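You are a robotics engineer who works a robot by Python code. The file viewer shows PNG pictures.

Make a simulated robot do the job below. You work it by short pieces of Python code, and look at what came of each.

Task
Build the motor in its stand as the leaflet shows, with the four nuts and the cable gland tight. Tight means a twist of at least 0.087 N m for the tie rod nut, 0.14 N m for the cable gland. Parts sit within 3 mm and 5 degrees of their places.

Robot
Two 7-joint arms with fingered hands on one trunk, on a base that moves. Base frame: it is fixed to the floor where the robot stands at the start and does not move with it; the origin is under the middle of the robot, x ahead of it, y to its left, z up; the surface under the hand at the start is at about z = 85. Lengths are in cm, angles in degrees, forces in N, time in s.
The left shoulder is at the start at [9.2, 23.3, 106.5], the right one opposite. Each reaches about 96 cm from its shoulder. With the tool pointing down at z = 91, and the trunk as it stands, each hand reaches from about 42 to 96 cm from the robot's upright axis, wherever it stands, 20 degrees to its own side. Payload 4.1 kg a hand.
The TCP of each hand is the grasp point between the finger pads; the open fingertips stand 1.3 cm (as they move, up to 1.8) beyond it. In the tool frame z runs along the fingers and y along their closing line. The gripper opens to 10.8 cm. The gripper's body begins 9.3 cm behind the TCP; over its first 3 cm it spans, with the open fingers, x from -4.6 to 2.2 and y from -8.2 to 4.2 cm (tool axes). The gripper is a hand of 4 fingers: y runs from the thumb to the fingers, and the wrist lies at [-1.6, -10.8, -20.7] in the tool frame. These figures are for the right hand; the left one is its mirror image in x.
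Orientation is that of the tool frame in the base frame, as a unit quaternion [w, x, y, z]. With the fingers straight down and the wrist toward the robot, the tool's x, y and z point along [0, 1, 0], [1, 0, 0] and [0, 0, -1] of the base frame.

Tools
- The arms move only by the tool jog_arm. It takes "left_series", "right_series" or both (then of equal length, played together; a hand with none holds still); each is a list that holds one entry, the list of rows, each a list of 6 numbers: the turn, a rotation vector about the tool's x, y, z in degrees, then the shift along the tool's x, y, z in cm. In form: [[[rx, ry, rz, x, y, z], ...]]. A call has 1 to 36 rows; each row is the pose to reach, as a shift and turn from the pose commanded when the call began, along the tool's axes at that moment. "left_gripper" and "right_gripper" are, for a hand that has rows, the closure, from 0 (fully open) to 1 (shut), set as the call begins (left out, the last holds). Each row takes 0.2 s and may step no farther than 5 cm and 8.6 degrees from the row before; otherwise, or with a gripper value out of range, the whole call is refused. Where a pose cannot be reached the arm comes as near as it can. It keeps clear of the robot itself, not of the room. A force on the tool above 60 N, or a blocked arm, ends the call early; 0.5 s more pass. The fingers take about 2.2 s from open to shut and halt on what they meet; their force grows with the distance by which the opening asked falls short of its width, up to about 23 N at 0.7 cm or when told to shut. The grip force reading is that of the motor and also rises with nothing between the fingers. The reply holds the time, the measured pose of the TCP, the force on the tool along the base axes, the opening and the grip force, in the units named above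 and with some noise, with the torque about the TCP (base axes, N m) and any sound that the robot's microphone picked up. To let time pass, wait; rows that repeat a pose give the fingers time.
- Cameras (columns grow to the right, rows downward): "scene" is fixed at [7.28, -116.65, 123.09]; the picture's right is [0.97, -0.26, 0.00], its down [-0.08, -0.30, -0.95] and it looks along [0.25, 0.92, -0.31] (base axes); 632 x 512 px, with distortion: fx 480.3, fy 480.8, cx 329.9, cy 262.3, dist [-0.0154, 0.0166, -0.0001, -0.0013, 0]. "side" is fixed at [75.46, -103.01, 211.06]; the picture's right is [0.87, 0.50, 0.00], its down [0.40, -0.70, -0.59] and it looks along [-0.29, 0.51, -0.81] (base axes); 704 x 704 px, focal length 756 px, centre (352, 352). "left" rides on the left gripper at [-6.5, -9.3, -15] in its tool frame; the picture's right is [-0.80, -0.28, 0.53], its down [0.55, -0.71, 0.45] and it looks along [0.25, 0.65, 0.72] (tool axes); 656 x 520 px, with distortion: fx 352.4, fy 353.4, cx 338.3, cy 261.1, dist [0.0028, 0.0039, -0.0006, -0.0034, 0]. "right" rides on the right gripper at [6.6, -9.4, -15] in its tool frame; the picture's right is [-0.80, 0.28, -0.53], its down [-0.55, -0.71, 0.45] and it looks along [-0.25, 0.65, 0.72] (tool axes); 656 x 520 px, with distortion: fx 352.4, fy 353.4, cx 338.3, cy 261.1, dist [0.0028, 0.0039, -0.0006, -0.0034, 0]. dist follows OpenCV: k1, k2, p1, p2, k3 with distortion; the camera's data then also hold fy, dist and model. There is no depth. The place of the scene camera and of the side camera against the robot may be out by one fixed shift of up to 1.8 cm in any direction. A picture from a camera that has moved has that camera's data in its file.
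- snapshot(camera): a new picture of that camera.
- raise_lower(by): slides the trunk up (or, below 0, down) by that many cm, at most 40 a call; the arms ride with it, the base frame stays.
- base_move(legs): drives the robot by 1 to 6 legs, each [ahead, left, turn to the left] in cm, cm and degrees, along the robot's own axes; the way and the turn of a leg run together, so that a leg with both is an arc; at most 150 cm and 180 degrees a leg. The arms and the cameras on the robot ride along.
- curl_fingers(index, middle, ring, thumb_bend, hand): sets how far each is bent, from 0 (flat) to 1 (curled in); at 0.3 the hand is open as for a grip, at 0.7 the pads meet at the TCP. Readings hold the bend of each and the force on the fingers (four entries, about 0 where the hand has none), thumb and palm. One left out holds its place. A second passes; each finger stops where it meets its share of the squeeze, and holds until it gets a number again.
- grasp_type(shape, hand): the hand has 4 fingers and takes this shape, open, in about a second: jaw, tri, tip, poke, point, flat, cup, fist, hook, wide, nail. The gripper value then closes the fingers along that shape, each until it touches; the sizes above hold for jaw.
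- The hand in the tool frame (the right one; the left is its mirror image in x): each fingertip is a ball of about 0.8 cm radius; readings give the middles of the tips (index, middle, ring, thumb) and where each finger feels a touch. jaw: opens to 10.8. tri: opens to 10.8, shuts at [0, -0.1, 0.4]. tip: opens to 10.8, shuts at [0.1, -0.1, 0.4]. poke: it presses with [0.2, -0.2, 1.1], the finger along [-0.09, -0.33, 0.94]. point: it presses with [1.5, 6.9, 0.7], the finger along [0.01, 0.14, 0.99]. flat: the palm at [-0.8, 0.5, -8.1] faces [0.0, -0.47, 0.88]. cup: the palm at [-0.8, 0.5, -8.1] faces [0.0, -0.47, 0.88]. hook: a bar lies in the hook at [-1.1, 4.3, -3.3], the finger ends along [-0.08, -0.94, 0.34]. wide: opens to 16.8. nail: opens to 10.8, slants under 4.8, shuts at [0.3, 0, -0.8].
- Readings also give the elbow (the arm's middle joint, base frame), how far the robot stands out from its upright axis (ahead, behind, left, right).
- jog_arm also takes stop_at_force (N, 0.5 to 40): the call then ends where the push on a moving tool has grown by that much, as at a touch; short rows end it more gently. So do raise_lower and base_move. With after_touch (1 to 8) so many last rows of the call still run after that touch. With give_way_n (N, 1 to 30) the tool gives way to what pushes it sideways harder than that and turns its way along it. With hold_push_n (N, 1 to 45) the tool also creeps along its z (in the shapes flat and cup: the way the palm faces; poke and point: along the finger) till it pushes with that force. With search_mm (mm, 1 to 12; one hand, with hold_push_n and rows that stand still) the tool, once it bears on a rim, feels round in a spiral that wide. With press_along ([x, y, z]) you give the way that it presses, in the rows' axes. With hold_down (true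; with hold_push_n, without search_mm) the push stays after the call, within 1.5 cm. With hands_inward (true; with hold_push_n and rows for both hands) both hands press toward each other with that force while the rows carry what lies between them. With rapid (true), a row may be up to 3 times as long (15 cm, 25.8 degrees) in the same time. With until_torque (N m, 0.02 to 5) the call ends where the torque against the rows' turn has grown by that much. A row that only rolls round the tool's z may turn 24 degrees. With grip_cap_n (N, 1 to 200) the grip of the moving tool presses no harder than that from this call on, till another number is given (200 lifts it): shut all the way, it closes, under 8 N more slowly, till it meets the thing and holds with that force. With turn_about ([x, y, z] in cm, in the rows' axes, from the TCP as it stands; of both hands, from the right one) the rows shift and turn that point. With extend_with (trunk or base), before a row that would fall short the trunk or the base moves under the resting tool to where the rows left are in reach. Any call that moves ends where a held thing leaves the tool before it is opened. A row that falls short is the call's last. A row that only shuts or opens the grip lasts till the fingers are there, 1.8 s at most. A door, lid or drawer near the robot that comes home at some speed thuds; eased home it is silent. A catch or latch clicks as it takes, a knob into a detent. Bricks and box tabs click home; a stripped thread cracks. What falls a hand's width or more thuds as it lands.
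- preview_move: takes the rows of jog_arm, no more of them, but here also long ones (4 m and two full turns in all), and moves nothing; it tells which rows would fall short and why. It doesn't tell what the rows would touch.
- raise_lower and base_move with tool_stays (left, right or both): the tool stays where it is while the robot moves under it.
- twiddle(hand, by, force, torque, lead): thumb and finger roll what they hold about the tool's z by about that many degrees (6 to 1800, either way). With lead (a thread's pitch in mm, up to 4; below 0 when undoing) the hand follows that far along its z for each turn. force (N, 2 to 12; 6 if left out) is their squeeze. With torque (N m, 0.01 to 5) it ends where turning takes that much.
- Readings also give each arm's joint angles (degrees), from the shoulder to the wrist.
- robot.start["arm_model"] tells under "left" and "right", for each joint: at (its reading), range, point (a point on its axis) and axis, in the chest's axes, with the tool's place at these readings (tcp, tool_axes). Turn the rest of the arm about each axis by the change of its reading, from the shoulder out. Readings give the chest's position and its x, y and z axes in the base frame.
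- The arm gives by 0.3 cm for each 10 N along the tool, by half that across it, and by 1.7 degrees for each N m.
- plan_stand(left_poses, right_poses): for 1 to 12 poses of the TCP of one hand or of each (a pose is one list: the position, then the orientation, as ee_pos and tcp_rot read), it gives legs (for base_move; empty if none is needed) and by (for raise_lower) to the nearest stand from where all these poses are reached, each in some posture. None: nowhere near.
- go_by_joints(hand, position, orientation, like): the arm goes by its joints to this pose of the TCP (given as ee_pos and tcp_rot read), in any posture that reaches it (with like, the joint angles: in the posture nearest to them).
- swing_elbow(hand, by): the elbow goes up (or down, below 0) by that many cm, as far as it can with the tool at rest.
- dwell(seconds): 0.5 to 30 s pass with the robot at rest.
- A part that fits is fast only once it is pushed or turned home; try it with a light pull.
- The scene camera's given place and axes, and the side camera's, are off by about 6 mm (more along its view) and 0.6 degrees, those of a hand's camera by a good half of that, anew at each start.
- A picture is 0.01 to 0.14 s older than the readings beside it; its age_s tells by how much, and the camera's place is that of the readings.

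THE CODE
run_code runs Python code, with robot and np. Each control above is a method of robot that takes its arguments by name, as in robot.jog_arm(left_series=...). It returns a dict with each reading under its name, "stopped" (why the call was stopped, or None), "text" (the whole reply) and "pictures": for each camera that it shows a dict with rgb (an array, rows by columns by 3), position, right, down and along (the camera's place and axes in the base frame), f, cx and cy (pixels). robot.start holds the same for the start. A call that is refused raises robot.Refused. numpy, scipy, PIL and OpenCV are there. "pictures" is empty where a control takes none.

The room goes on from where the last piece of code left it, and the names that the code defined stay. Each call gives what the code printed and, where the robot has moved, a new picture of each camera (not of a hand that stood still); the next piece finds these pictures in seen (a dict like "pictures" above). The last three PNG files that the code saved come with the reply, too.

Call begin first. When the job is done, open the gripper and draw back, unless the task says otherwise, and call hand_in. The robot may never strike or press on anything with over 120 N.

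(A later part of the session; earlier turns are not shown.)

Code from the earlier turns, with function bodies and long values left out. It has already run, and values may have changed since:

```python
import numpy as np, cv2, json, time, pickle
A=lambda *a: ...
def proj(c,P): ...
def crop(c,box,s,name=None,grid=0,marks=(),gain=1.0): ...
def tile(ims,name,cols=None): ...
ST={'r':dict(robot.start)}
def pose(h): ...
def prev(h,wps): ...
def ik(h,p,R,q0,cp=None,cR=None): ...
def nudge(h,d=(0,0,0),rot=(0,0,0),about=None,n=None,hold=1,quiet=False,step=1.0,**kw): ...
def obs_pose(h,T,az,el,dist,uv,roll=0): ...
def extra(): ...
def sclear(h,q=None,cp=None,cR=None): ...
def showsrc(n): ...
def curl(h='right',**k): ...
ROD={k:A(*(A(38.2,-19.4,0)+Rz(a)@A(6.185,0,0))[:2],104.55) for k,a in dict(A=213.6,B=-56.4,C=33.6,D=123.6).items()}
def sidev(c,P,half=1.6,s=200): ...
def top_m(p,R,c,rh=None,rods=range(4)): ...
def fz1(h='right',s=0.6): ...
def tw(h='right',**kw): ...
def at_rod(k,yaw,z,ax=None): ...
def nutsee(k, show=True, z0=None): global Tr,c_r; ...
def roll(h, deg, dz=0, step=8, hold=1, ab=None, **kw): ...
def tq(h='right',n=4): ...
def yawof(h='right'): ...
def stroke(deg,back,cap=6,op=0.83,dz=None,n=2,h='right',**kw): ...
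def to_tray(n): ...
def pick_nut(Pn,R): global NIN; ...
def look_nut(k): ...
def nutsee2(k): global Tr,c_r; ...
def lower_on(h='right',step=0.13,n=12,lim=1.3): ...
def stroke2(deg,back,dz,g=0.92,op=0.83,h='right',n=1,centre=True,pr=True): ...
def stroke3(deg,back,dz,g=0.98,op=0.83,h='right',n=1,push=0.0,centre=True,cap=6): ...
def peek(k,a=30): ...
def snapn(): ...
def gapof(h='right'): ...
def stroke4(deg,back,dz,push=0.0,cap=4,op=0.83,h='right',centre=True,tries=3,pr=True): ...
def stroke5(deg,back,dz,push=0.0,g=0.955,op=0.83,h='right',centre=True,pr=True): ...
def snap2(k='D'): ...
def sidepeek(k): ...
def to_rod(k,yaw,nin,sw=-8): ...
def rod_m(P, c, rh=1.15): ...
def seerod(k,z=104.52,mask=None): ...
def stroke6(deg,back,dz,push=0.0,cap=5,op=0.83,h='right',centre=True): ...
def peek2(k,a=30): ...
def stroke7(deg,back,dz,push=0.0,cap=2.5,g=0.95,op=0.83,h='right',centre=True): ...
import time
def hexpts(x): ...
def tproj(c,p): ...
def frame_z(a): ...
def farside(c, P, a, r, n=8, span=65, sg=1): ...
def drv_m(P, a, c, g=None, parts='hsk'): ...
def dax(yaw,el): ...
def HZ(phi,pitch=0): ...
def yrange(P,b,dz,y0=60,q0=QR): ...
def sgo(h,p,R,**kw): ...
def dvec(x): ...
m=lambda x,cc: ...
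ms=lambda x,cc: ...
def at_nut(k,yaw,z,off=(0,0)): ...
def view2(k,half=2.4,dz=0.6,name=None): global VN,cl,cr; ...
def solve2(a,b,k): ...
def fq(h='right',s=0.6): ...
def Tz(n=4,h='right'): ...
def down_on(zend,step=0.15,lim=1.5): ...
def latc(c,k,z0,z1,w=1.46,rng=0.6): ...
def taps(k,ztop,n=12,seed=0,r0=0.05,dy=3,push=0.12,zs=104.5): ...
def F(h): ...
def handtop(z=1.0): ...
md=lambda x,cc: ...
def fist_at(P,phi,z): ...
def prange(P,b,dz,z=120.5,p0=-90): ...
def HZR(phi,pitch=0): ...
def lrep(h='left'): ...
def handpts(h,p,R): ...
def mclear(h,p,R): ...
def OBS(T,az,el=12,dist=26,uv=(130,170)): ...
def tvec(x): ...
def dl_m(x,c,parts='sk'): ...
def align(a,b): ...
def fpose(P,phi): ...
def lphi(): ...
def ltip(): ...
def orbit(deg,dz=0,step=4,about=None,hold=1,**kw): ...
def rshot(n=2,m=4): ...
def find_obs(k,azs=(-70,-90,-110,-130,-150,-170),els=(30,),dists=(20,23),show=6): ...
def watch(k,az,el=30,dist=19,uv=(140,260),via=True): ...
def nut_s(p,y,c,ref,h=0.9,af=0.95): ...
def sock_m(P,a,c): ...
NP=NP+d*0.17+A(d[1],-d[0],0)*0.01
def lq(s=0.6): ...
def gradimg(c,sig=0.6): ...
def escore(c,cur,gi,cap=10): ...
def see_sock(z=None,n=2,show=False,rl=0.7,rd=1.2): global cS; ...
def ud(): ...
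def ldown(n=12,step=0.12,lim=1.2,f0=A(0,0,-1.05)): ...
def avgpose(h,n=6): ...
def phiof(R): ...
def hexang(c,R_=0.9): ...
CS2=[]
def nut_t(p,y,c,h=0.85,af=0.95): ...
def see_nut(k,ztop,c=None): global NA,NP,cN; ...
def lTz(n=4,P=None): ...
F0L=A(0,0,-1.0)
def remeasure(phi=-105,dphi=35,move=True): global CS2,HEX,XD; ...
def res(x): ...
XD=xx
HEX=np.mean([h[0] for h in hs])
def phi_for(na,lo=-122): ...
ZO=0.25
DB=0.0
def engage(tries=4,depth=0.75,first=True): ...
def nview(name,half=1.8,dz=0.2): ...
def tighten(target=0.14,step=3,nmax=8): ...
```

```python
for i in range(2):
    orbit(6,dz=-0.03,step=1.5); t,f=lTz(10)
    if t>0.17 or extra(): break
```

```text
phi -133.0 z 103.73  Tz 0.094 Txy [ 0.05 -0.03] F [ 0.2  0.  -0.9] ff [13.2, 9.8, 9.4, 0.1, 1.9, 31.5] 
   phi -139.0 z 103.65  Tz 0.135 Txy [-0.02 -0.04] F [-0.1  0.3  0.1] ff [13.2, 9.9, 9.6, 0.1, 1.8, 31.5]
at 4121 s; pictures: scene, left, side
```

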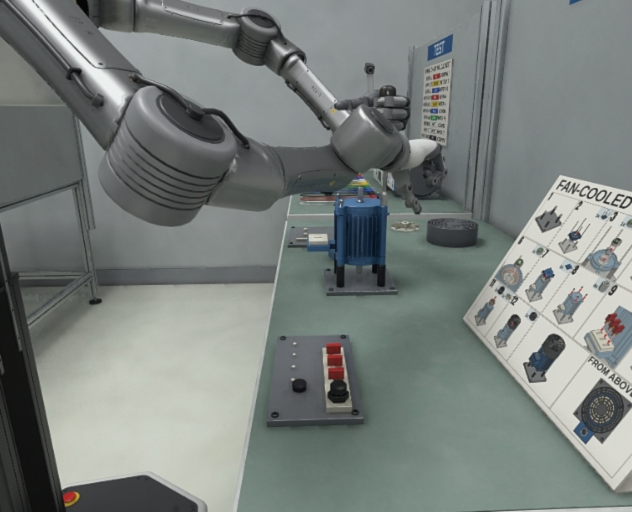

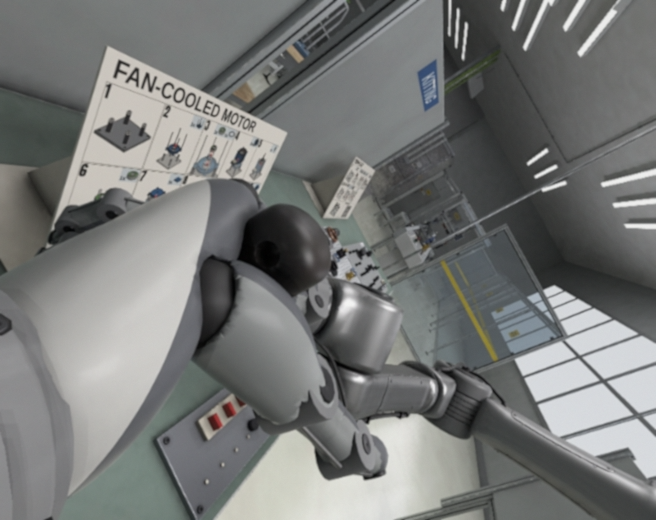

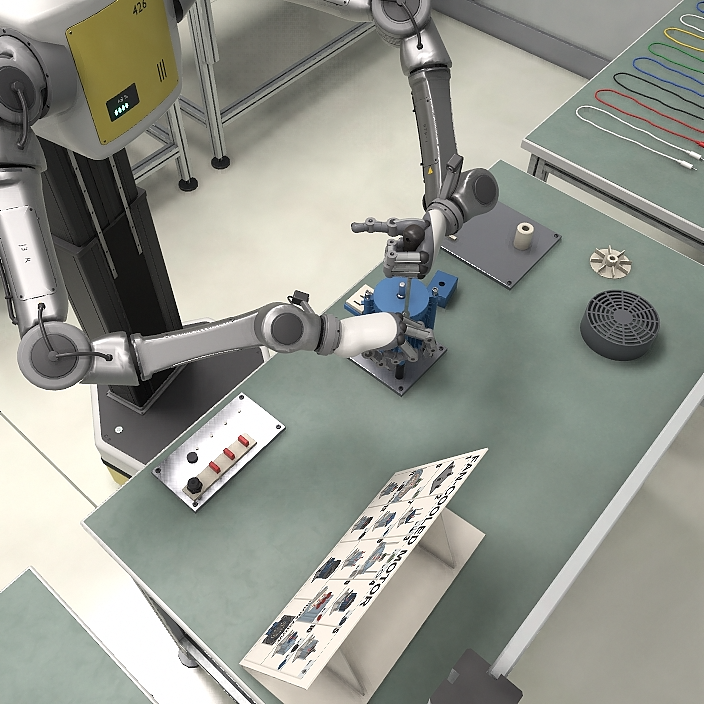

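```python
print(ST['r']['left_joint angles'])
for i in range(2):
    r=orbit(6,dz=0,step=1.5)
    if extra(): print(extra()); break
    t,f=lTz(10)
    if t>0.17: break
def lift_off(back=7):
    global PHI_END
    PHI_END=lphi(); orbit(-back,step=1.5); t,f=lTz(4)
    for i in range(4):
        nudge('left',(0,0,0.3),n=2,quiet=True); f=lq(0.5)
        if f[2]<-4.5: print('sticks'); return False
    nudge('left',(0,0,1.0),step=0.5,quiet=True); return True
lift_off(9)
im=see_nut('B',104.28); print('socket flats',(lphi()+HEX)%60); im.save('p2.png'); time.sleep(0.3)
```

```text
[81.0, 32.7, -113.6, 69.4, 37.1, 61.2, 139.3]
   phi -145.1 z 103.80  Tz 0.130 Txy [ 0.02 -0.06] F [-0.2 -0.   0.3] ff [13.5, 10.1, 9.6, 0.1, 2.0, 31.7] 
   phi -150.8 z 103.72  Tz 0.201 Txy [ 0.04 -0.06] F [-0.3 -0.1  0.6] ff [13.2, 10.3, 9.8, 0.1, 1.8, 31.8] 
   phi -142.0 z 103.65  Tz -0.020 Txy [-0.03  0.01] F [ 0.5  0.3 -1. ] ff [13.8, 10.3, 9.5, 0.0, 2.4, 32.8] 
   tip [ 41.62 -24.53 103.87] phi -142.0 F [ 0.55 -0.04 -1.53] ff [13.9, 10.4, 9.5, 0.1, 2.5, 32.8] 
   tip [ 41.74 -24.62 104.21] phi -142.1 F [ 0.37  0.27 -0.92] ff [13.9, 10.3, 9.6, 0.0, 2.4, 32.9] 
   tip [ 41.67 -24.55 104.6 ] phi -142.0 F [ 0.41 -0.59 -1.01] ff [13.5, 10.5, 9.8, 0.0, 2.5, 32.7] 
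   tip [ 41.63 -24.66 104.83] phi -142.0 F [-0.06  0.15 -1.14] ff [13.5, 10.5, 9.9, 0.0, 2.5, 32.7] 
nut [ 41.7  -24.49 104.28] flats 44.4 score 0.57
socket flats 45.66710532185971
at 4144 s; pictures: scene, left, side, p2.png
```

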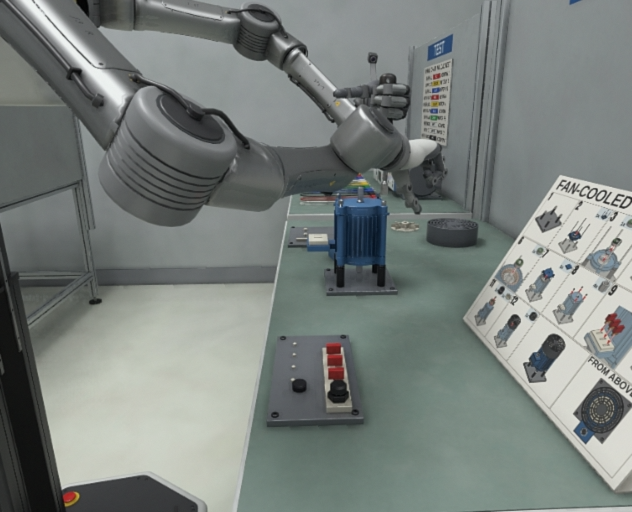

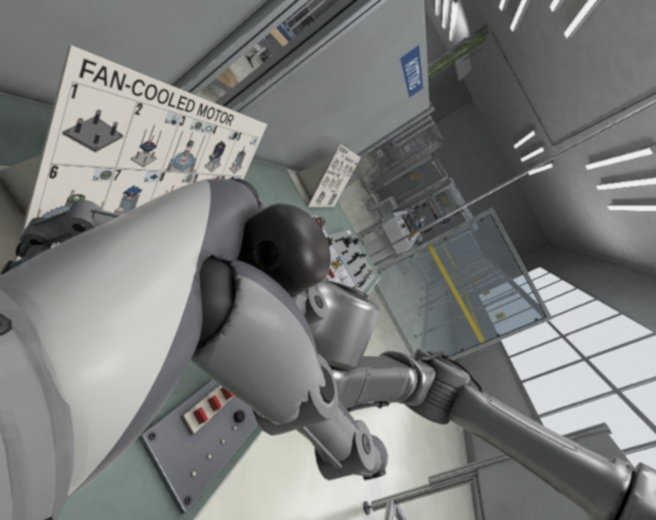

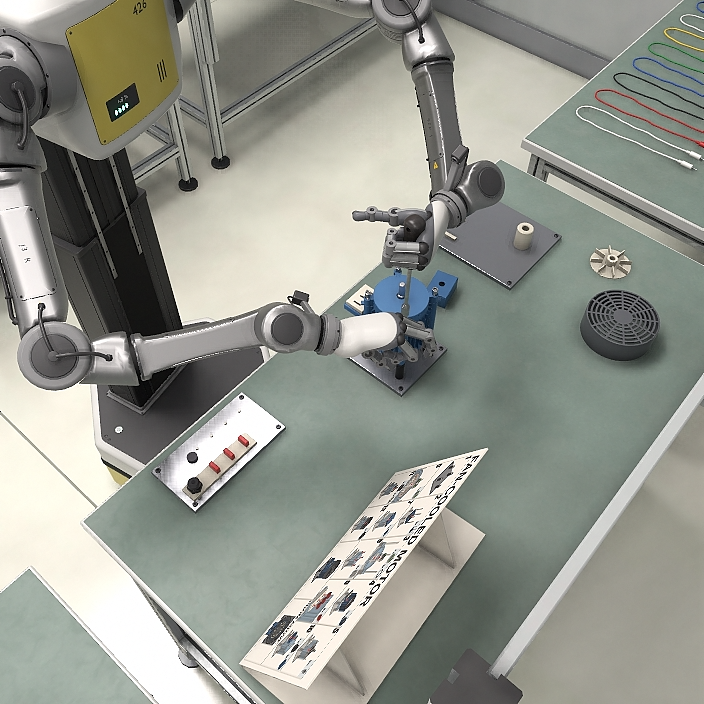

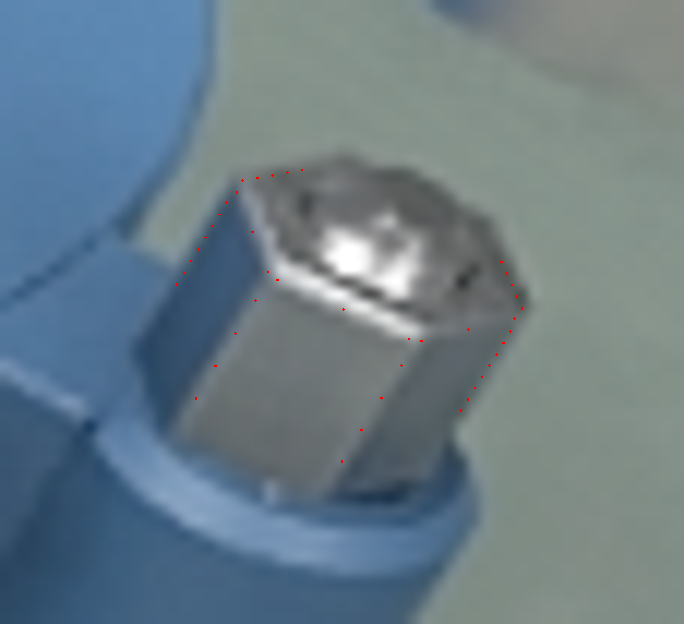

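```python
nudge('left',(0,0,4),step=1.5,quiet=True); orbit(-45)
for k in 'DAC':
    print(k); find_obs(k,azs=(-60,-90,-110,-130,-150,-170,170),els=(30,40),dists=(19,22,25),show=5)
```

```text
D
(22, -5.4, -90, 40, (110, 400), array([ 42.2, -15.2, 113.4]), np.float64(5.0), array([  75.,   35., -103.,   72.,   29.,   39.,   48.]), 22.6)
(22, -5.4, -110, 40, (110, 400), array([ 41.5, -17.7, 113.4]), np.float64(5.0), array([ 56.,  42., -76.,  93.,  24.,   5.,  42.]), 28.5)
(22, -5.4, -130, 40, (110, 400), array([ 39.9, -19.8, 113.4]), np.float64(5.0), array([ 36.,  35., -55., 105.,   3., -23.,  47.]), 33.9)
(22, -5.4, -150, 40, (110, 400), array([ 37.7, -21.2, 113.4]), np.float64(5.0), array([ 25.,  23., -48., 111., -18., -45.,  51.]), 39.8)
(22, -5.4, -170, 40, (110, 400), array([ 35.1, -21.7, 113.4]), np.float64(5.0), array([ 19.,  10., -48., 111., -40., -63.,  56.]), 45.3)
A
(19, -7.5, 170, 40, (120, 200), array([ 25.9, -32.5, 105.1]), np.float64(9.6), array([  14.,    6.,  -48.,  113.,  -39., -106.,   69.]), 46.5)
(19, -7.4, 170, 30, (120, 200), array([ 26.3, -32.8, 104.9]), np.float64(9.5), array([  7.,   4., -47., 110., -54., -92.,  67.]), 46.8)
(19, -6.5, -170, 40, (120, 200), array([ 29.6, -34.4, 105.1]), np.float64(9.6), array([ 18.,  21., -49., 120., -21., -92.,  64.]), 42.5)
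(19, -6.3, -170, 30, (120, 200), array([ 30.1, -34.5, 104.9]), np.float64(9.5), array([ 10.,  18., -46., 117., -36., -77.,  61.]), 42.7)
(19, -5.5, 170, 30, (120, 300), array([ 29.7, -31.8, 108.3]), np.float64(7.2), array([  5.,   4., -44., 109., -62., -74.,  65.]), 46.2)
C
(19, -5.8, -90, 30, (120, 200), array([ 54.3, -20.9, 104.9]), np.float64(9.5), array([  77.,   20., -124.,   38.,   42.,   43.,   59.]), 14.8)
(19, -4.6, -90, 40, (110, 400), array([ 50.8, -14.6, 111.4]), np.float64(4.9), array([  75.,   10., -134.,   19.,   54.,   70.,   60.]), 15.1)
(19, -4.2, -90, 30, (120, 300), array([ 52.7, -17.7, 108.3]), np.float64(7.2), array([  71.,   12., -121.,   18.,   41.,   63.,   60.]), 13.5)
(19, -4.2, -90, 40, (120, 300), array([ 52.8, -17.3, 108.3]), np.float64(7.1), array([  79.,   18., -125.,   36.,   41.,   50.,   61.]), 16.1)
(19, -4.2, -110, 40, (110, 400), array([ 50.8, -17.2, 111.4]), np.float64(4.9), array([ 67.,  33., -90.,  66.,  32.,  23.,  45.]), 20.2)
at 4148 s; pictures: scene, left, side
```

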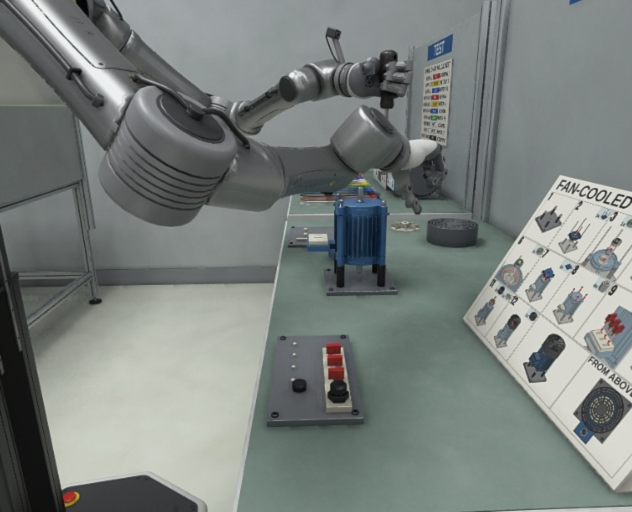

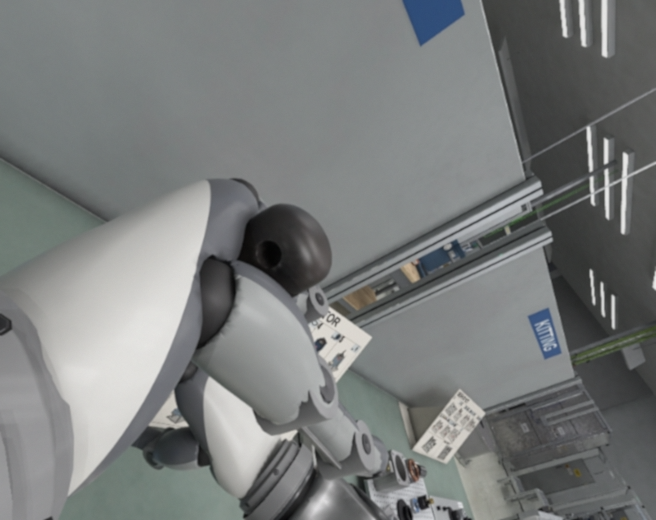

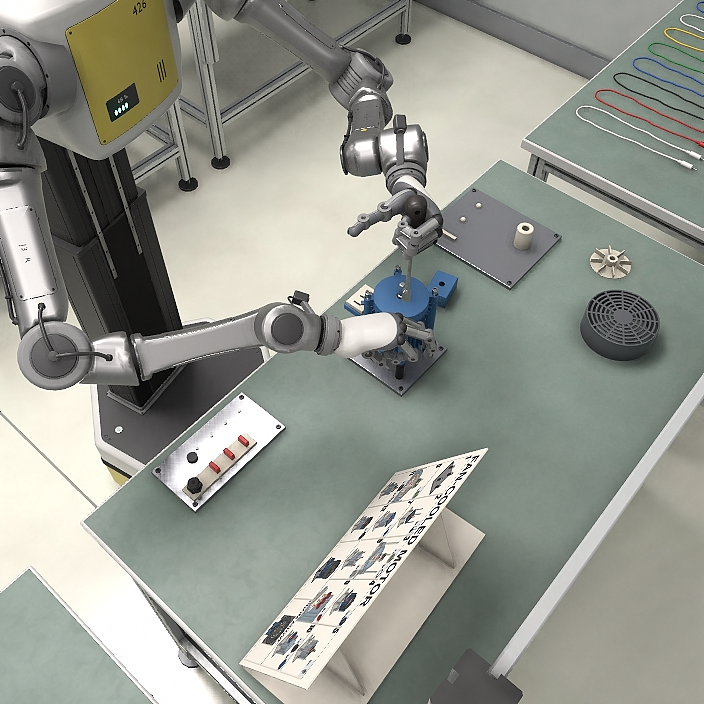

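```python
def obs_ok(k,az,el,dist,uv):
    p,R=obs_pose('right',ROD[k],az,el,dist,uv); P=handpts('right',p,R); dd=np.hypot(*(P[:,:2]-ROD[k][:2]).T); q,e=ik('right',p,R,A(ST['r']['right_joint angles']))
    print(k,az,el,dist,uv,p.round(1),mclear('right',p,R),'near axis',dd.min().round(1),'high',(dd[P[:,2]>112].min()).round(1),q.round(),round(e,1),sclear('right',q)['leaf'])
for a in (('D',-150,28,29,(130,200)),('D',-125,28,31,(130,200)),('D',-170,28,27,(130,200)),('A',-150,30,19,(130,220)),('A',-135,30,20,(130,200)),('C',-100,30,22,(130,200)),('C',-110,30,25,(130,200))): obs_ok(*a)
for k in 'DAC':
    for ph0 in (-35,-45):
        w=[fpose((*ROD[k][:2],110),-90),fpose((*ROD[k][:2],110),ph0)]+[fpose((*ROD[k][:2],104),ph0-20*i) for i in range(7)]
        print(k,ph0,prev('left',w).split('\n')[0][:170])
```

```text
D -150 28 29 (130, 200) [ 28.4 -30.4 109.4] (5.6, 106.8, 122.6) near axis 13.5 high 13.9 [ 15.  29. -52. 128. -21. -70.  56.] 0 45.6
D -125 28 31 (130, 200) [ 34.8 -33.  110.3] (6.1, 107.8, 123.5) near axis 14.8 high 15.2 [ 29.  51. -55. 120.   7. -36.  51.] 0 36.6
D -170 28 27 (130, 200) [ 25.  -26.9 108.5] (5.1, 105.9, 121.6) near axis 12.3 high 12.6 [ 11.  10. -56. 120. -44. -87.  59.] 0 50.8
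A -150 30 19 (130, 220) [ 34.7 -34.  105.4] (3.9, 102.8, 118.4) near axis 8.8 high 8.8 [ 16.  32. -46. 116. -16. -54.  56.] 0 37.4
A -135 30 20 (130, 200) [ 36.6 -34.4 105.3] (3.8, 102.8, 119.1) near axis 9.5 high 9.6 [ 24.  43. -51. 113.  -0. -42.  53.] 0 34.0
C -100 30 22 (130, 200) [ 52.6 -25.1 106.3] (5.3, 103.8, 120.1) near axis 10.0 high 10.1 [  76.   35. -110.   65.   44.   21.   47.] 0 16.5
C -110 30 25 (130, 200) [ 50.  -29.1 107.8] (5.4, 105.3, 121.6) near axis 11.2 high 11.4 [ 64.  45. -87.  83.  38.  -2.  41.] 0 20.3
D -35 every row is in reach
D -45 every row is in reach
A -35 every row is in reach
A -45 every row is in reach
C -35 every row is in reach
C -45 left hand would fall short: row 10 (row 10: joint 6 at its end (1 is at the shoulder); short by 0.3 cm and 3.0 degrees; the last pose is in reach with the trunk moved by
at 4148 s; pictures: scene, side
```

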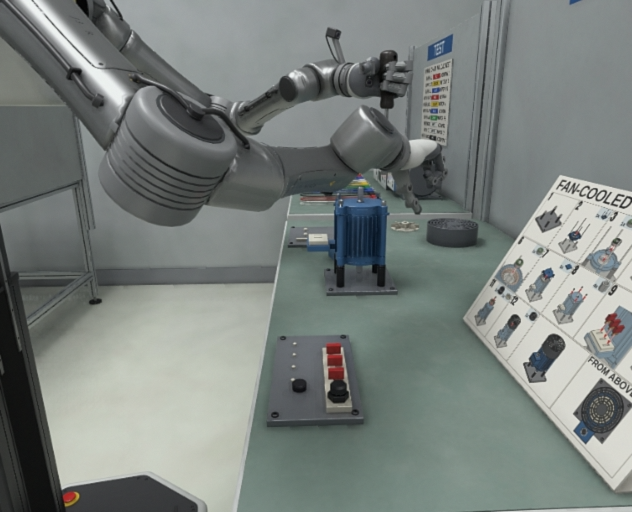

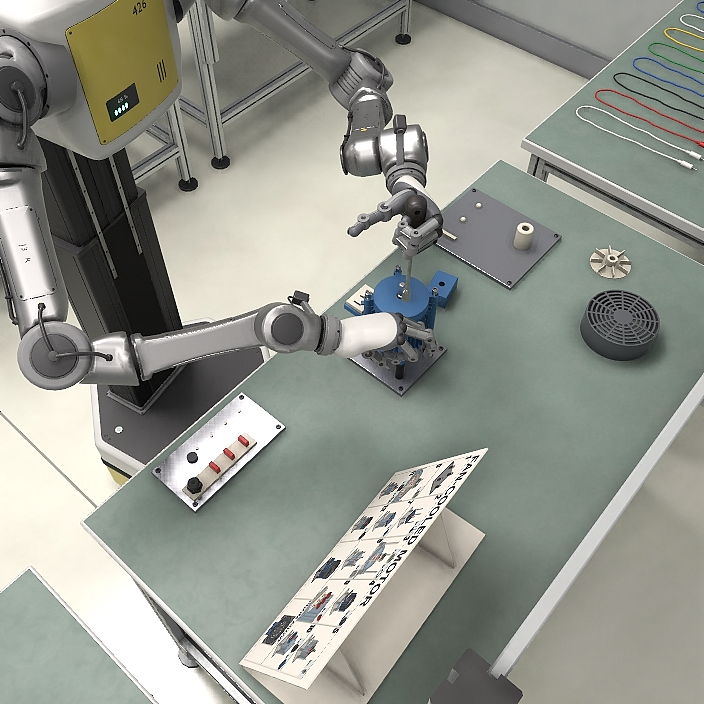

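```python
def setup(k,ztop,w=None,lo=-95):
    t=ltip()
    if t[2]<109: nudge('left',(0,0,109.5-t[2]),step=1.5,quiet=True)
    sgo('left',*fpose((*ROD[k][:2],110),-80),step=2,astep=4,quiet=True)
    if w:
        p,R=obs_pose('right',ROD[k],*w); p0,R0=pose('right'); mid=(p+p0)/2; v=mid[:2]-A(38.2,-19.4); mid[:2]+=v/np.linalg.norm(v)*3
        sgo('right',mid,R0,step=2,quiet=True); sgo('right',p,R,step=2,astep=4,quiet=True); print('  q',ST['r']['right_joint angles'],mclear('right',*pose('right')))
    im=see_nut(k,ztop); ph=phi_for(NA,lo); print('phi',round(ph,1))
    sgo('left',*fpose((*ROD[k][:2],108),ph),step=2,astep=4,quiet=True); sgo('left',*fpose((*ROD[k][:2],ztop+1.6),ph),step=1,quiet=True); print(ST['r']['left_joint angles'],ST['r']['left_elbow'],ST['r']['left_finger forces'])
    im=see_nut(k,ztop); P,im2=see_sock(z=ltip()[2]-ZO,show=True); tile([im,im2],'q%s.png'%k); time.sleep(0.3)
setup('D',104.33,(-150,28,29,(130,200)))
```

```text
q [16.5, 30.7, -53.5, 128.3, -21.1, -71.1, 57.5] (5.7, 106.8, 122.7)
nut [ 34.98 -14.1  104.33] flats 35.5 score 0.54
phi -92.2
[26.6, 37.7, -40.2, 118.5, 36.3, -20.1, 107.2] [0.59, 21.92, 115.27] [14.8, 10.5, 9.1, 0.0, 2.9, 32.6]
nut [ 35.16 -14.01 104.33] flats 36.4 score 0.57
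  sock [ 35.08 -14.32 105.57] off lat 0.23 dep -0.23 score 0.53 0.83
at 4157 s; pictures: scene, right, left, side, qD.png
```

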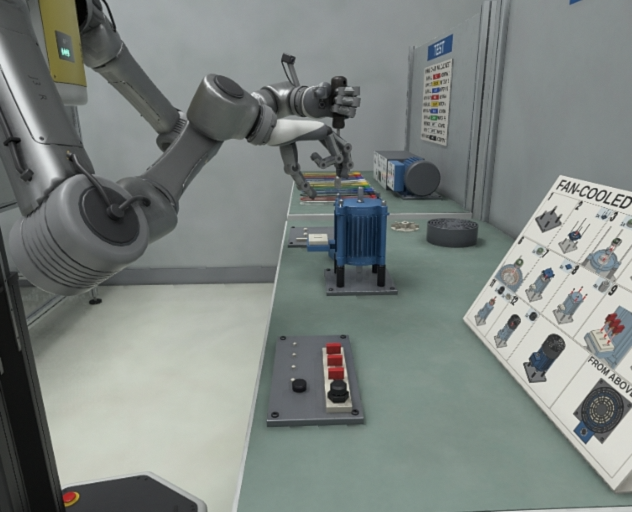

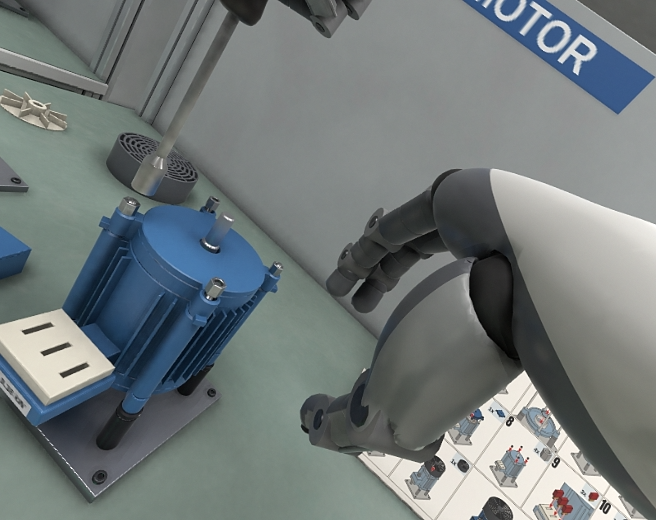

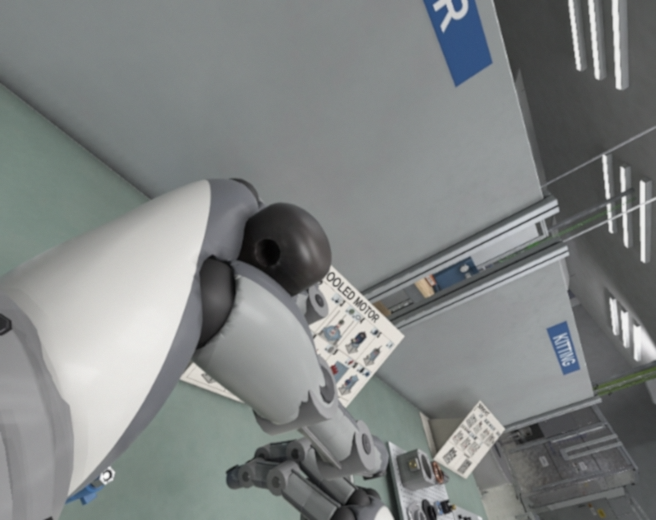

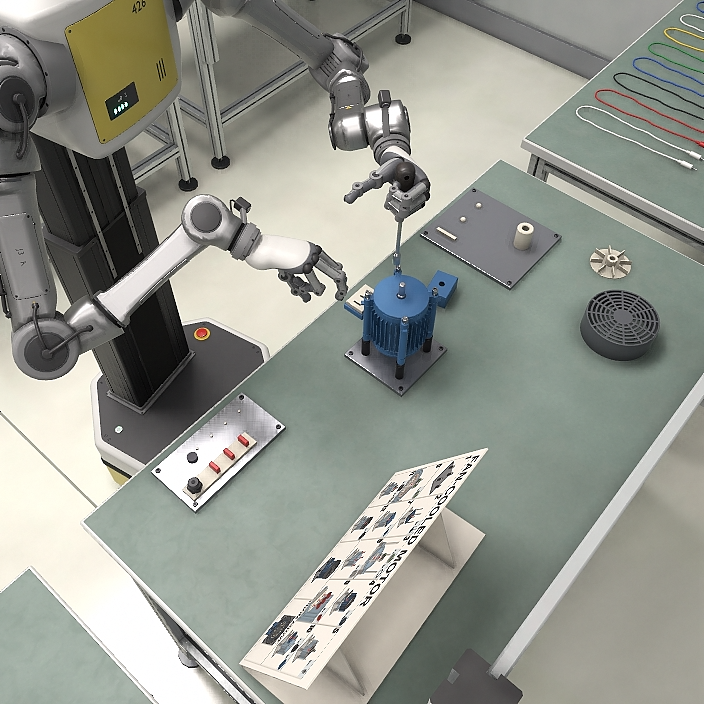

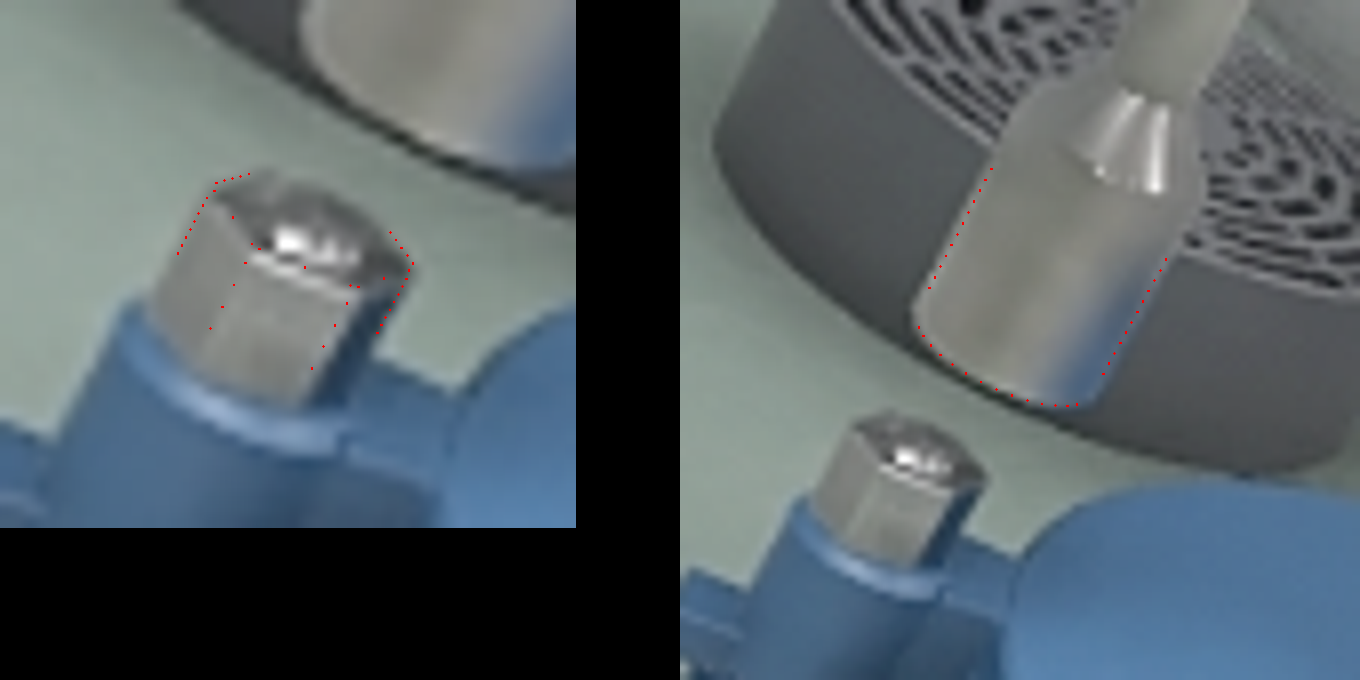

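```python
def setpose(c,p,R):
    Q=R@c['tR'].T; c=dict(c); c['position']=p+Q@(c['position']-c['tp'])
    for k in ('right','down','along'): c[k]=Q@A(c[k])
    c['tp'],c['tR']=p,R; c['vpos']=c['position'].copy(); return c
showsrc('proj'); print(cN.keys())
def see_nut2(k,ztop):
    c=rshot(3); c=setpose(c,*avgpose('right',6)); return see_nut(k,ztop,c)
def run_to(phi_end,step=15,tl=0.075,n=2,dz=0.0):
    while lphi()-phi_end>1:
        a_=min(step,lphi()-phi_end); r=orbit(a_,dz=dz*a_/360,step=3)
        if extra() or r['stopped']: print('!',extra(),r['stopped']); return None
        t,f=lTz(n)
        if t>tl:
            t,f=lTz(5)
            if t>tl: return t
        if np.hypot(*f[:2])>2.2 or abs(f[2]+1)>5: return None
    return 0
im=see_nut2('D',104.33)
ok=engage(3); print(ok)
if ok: print(run_to(-155))
time.sleep(0.3)
```

```text
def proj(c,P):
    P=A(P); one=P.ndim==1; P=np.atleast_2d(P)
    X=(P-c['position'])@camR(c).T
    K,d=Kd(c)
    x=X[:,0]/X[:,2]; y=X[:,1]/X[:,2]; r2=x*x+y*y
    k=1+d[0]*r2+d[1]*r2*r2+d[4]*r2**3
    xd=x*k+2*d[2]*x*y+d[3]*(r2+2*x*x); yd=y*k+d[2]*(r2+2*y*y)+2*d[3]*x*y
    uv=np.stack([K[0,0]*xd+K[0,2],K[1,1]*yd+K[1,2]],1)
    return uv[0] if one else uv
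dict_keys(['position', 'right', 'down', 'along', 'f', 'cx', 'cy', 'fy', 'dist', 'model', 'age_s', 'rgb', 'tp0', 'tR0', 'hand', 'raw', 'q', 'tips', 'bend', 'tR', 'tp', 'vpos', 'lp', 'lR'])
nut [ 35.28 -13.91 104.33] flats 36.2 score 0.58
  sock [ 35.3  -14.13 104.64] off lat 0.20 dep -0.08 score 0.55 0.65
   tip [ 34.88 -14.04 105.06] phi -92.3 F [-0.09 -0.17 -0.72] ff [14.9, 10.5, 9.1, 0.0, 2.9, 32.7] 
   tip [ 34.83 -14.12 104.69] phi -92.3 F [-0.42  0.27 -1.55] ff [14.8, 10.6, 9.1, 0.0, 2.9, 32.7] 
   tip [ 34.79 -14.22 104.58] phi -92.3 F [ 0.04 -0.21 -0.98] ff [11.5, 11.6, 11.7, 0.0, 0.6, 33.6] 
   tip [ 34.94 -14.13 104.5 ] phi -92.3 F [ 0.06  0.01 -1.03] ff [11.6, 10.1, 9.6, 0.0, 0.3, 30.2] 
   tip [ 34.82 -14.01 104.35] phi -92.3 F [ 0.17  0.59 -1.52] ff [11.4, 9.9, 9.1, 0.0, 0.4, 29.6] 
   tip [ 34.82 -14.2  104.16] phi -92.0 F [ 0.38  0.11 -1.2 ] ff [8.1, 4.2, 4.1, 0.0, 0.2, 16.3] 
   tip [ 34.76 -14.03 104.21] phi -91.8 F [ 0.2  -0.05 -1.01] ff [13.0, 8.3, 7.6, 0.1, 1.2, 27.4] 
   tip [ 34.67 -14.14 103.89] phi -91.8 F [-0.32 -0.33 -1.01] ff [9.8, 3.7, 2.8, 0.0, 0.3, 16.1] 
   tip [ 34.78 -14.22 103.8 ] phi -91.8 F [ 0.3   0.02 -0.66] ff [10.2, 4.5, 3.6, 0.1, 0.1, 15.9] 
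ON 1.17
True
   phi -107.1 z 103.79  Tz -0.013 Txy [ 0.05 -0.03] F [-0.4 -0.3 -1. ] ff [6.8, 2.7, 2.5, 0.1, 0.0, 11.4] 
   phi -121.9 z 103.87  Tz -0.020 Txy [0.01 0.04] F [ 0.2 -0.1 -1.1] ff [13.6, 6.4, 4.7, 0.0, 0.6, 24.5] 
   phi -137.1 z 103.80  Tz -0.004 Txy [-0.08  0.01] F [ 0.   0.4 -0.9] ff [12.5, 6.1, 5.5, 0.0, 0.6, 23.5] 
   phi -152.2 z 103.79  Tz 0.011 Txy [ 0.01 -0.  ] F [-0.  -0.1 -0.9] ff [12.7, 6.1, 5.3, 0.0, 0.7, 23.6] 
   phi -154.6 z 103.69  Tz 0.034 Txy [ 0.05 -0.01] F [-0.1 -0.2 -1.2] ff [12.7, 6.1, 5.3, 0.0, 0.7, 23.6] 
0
at 4190 s; pictures: scene, left, side
```

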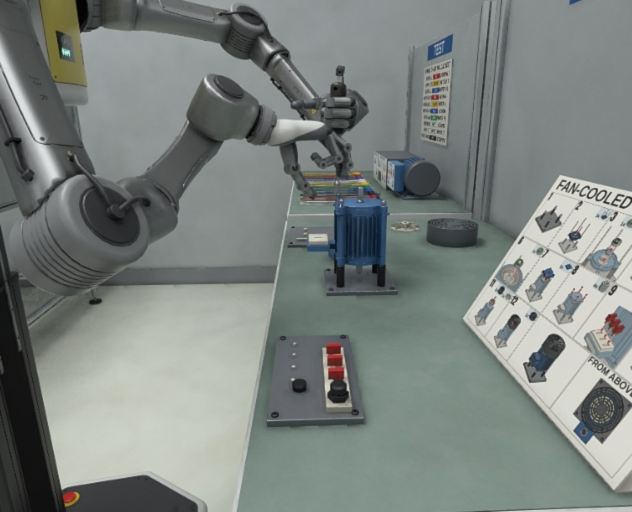

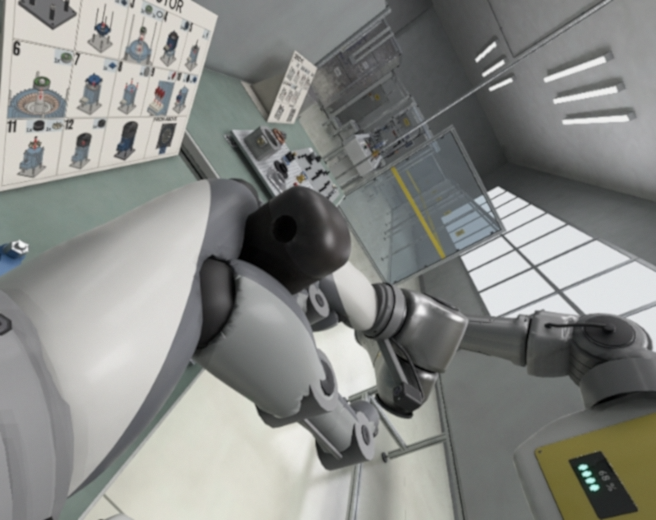

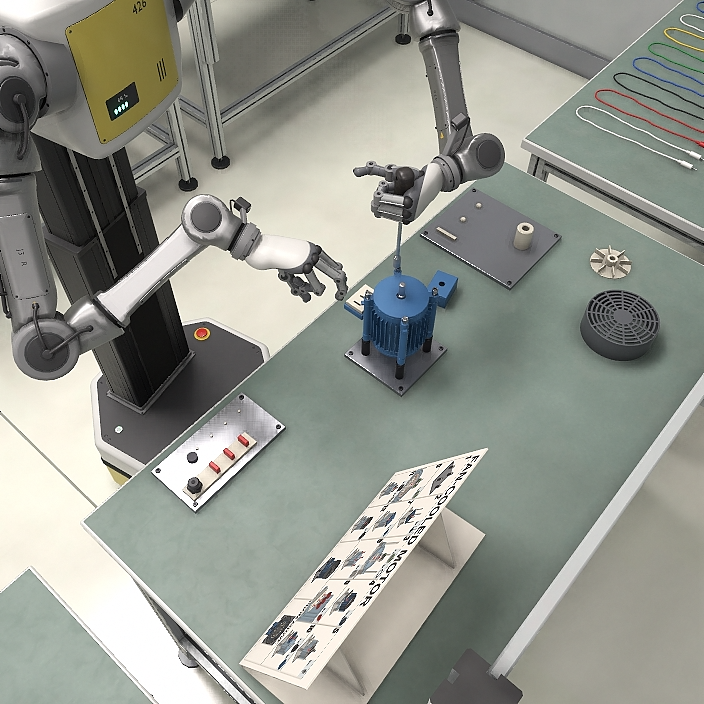

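```python
P,im=see_sock(z=NP[2],show=True); nview('p3.png',2.0,0.6); r=lrep()
```

```text
sock [ 35.25 -13.75 104.33] off lat -0.15 dep 0.05 score 0.54 0.49
 bend [0.99, 1.0, 1.0, 0.12] ff [12.7, 6.1, 5.3, 0.0, 0.8, 23.6] F [0.44, 0.22, -1.33] T [-0.05, 0.1, -0.01] 
    tips [[-0.67, -0.8, -6.13], [0.99, -0.77, -6.12], [2.77, -1.07, -6.84], [0.48, -4.44, -0.07]] 
    touch [[-0.53, -0.79, -6.28], [1.06, -0.67, -6.48], [2.56, -0.95, -6.9], [-1.17, -1.84, -8.49]]
at 4192 s; pictures: scene, side, p3.png
```

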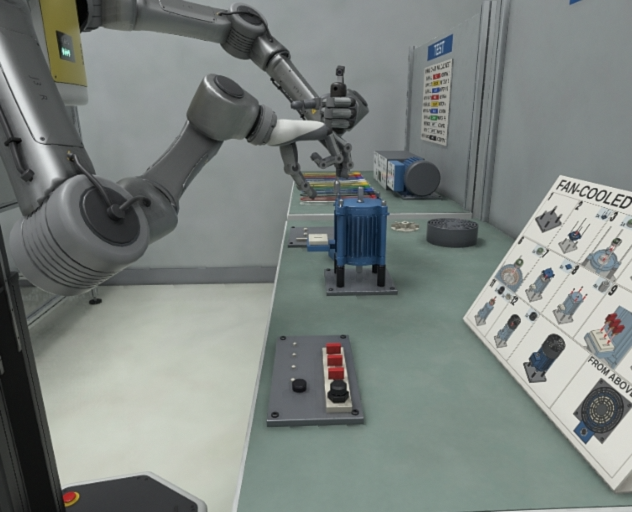

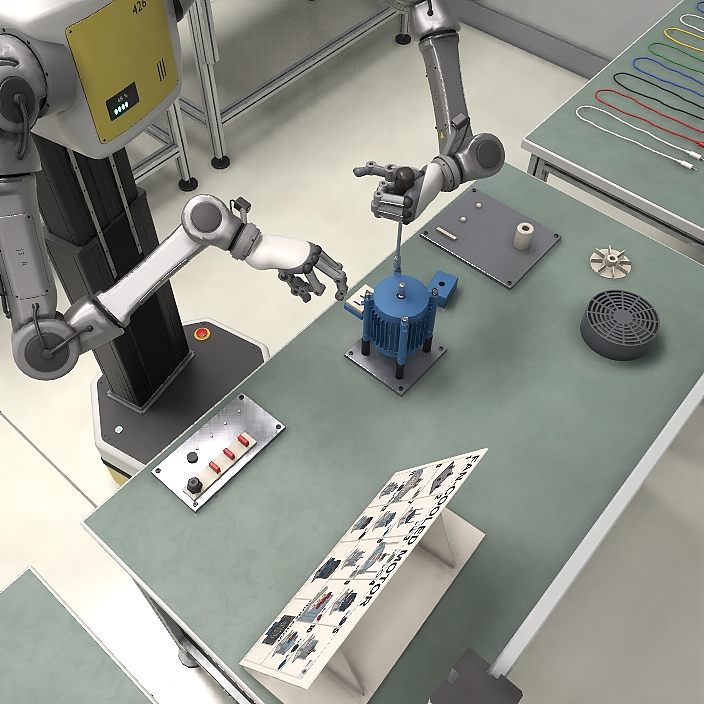

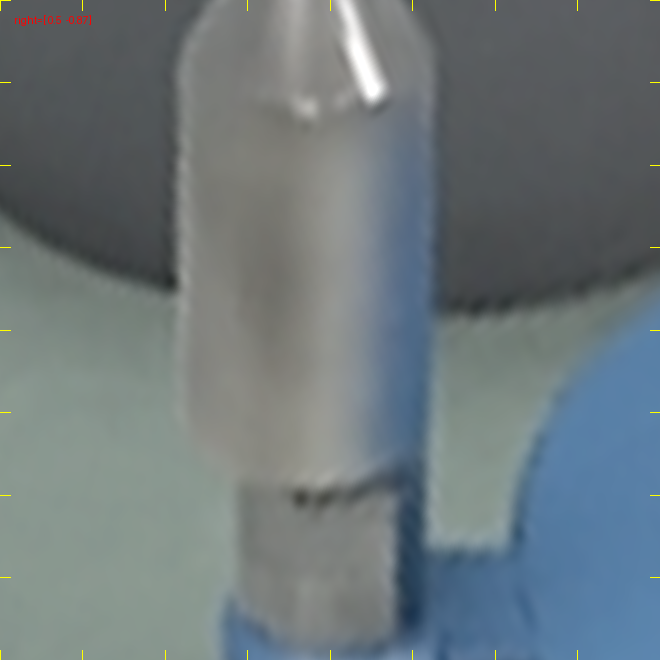

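```python
XD=XD+np.r_[tvec(XD[3:])*1.0,0,0]
nudge('left',(0,0,2),step=0.5,quiet=True); orbit(-50); curl('left',index=1.0,middle=1.0,ring=1.0); r=lrep()
remeasure(phi=-95,dphi=35)
def show_picks():
    tile([crop(c,(200,80,340,260),4,grid=20,marks=[proj(c,c['lp']+c['lR']@(XD[:3]+tvec(XD[3:])*s)) for s in (0,12.55)]) for c in CS2],'m7.png'); time.sleep(0.3)
show_picks()
```

```text
bend [0.99, 1.0, 1.0, 0.12] ff [13.0, 5.8, 4.8, 0.0, 0.8, 23.8] F [-0.41, -0.01, -0.98] T [-0.08, 0.02, -0.01] 
    tips [[-0.67, -0.8, -6.13], [0.99, -0.77, -6.12], [2.63, -0.95, -6.81], [0.48, -4.44, -0.07]] 
    touch [[-0.74, -0.69, -6.18], [1.05, -0.69, -6.45], [2.62, -0.97, -6.9], [-1.17, -1.82, -8.38]] 
XD [17.97  2.09 -8.22 -5.68  3.56] [17.82  2.1  -8.37 -6.38  4.91] used 97/135 med 0.66px in 0.44 at fist [ 0.17  0.13 -6.85]
[(np.float64(56.5), array([ 0.06,  0.07, 21.39,  0.59]), np.float64(0.61)), (np.float64(57.9), array([ 0.03, -0.31, -2.27,  0.58]), np.float64(0.58)), (np.float64(57.6), array([ 0.27,  0.41, 47.49,  0.59]), np.float64(0.6))]
HEX 57.3
at 4225 s; pictures: scene, right, left, side, m8.png, m7.png
```

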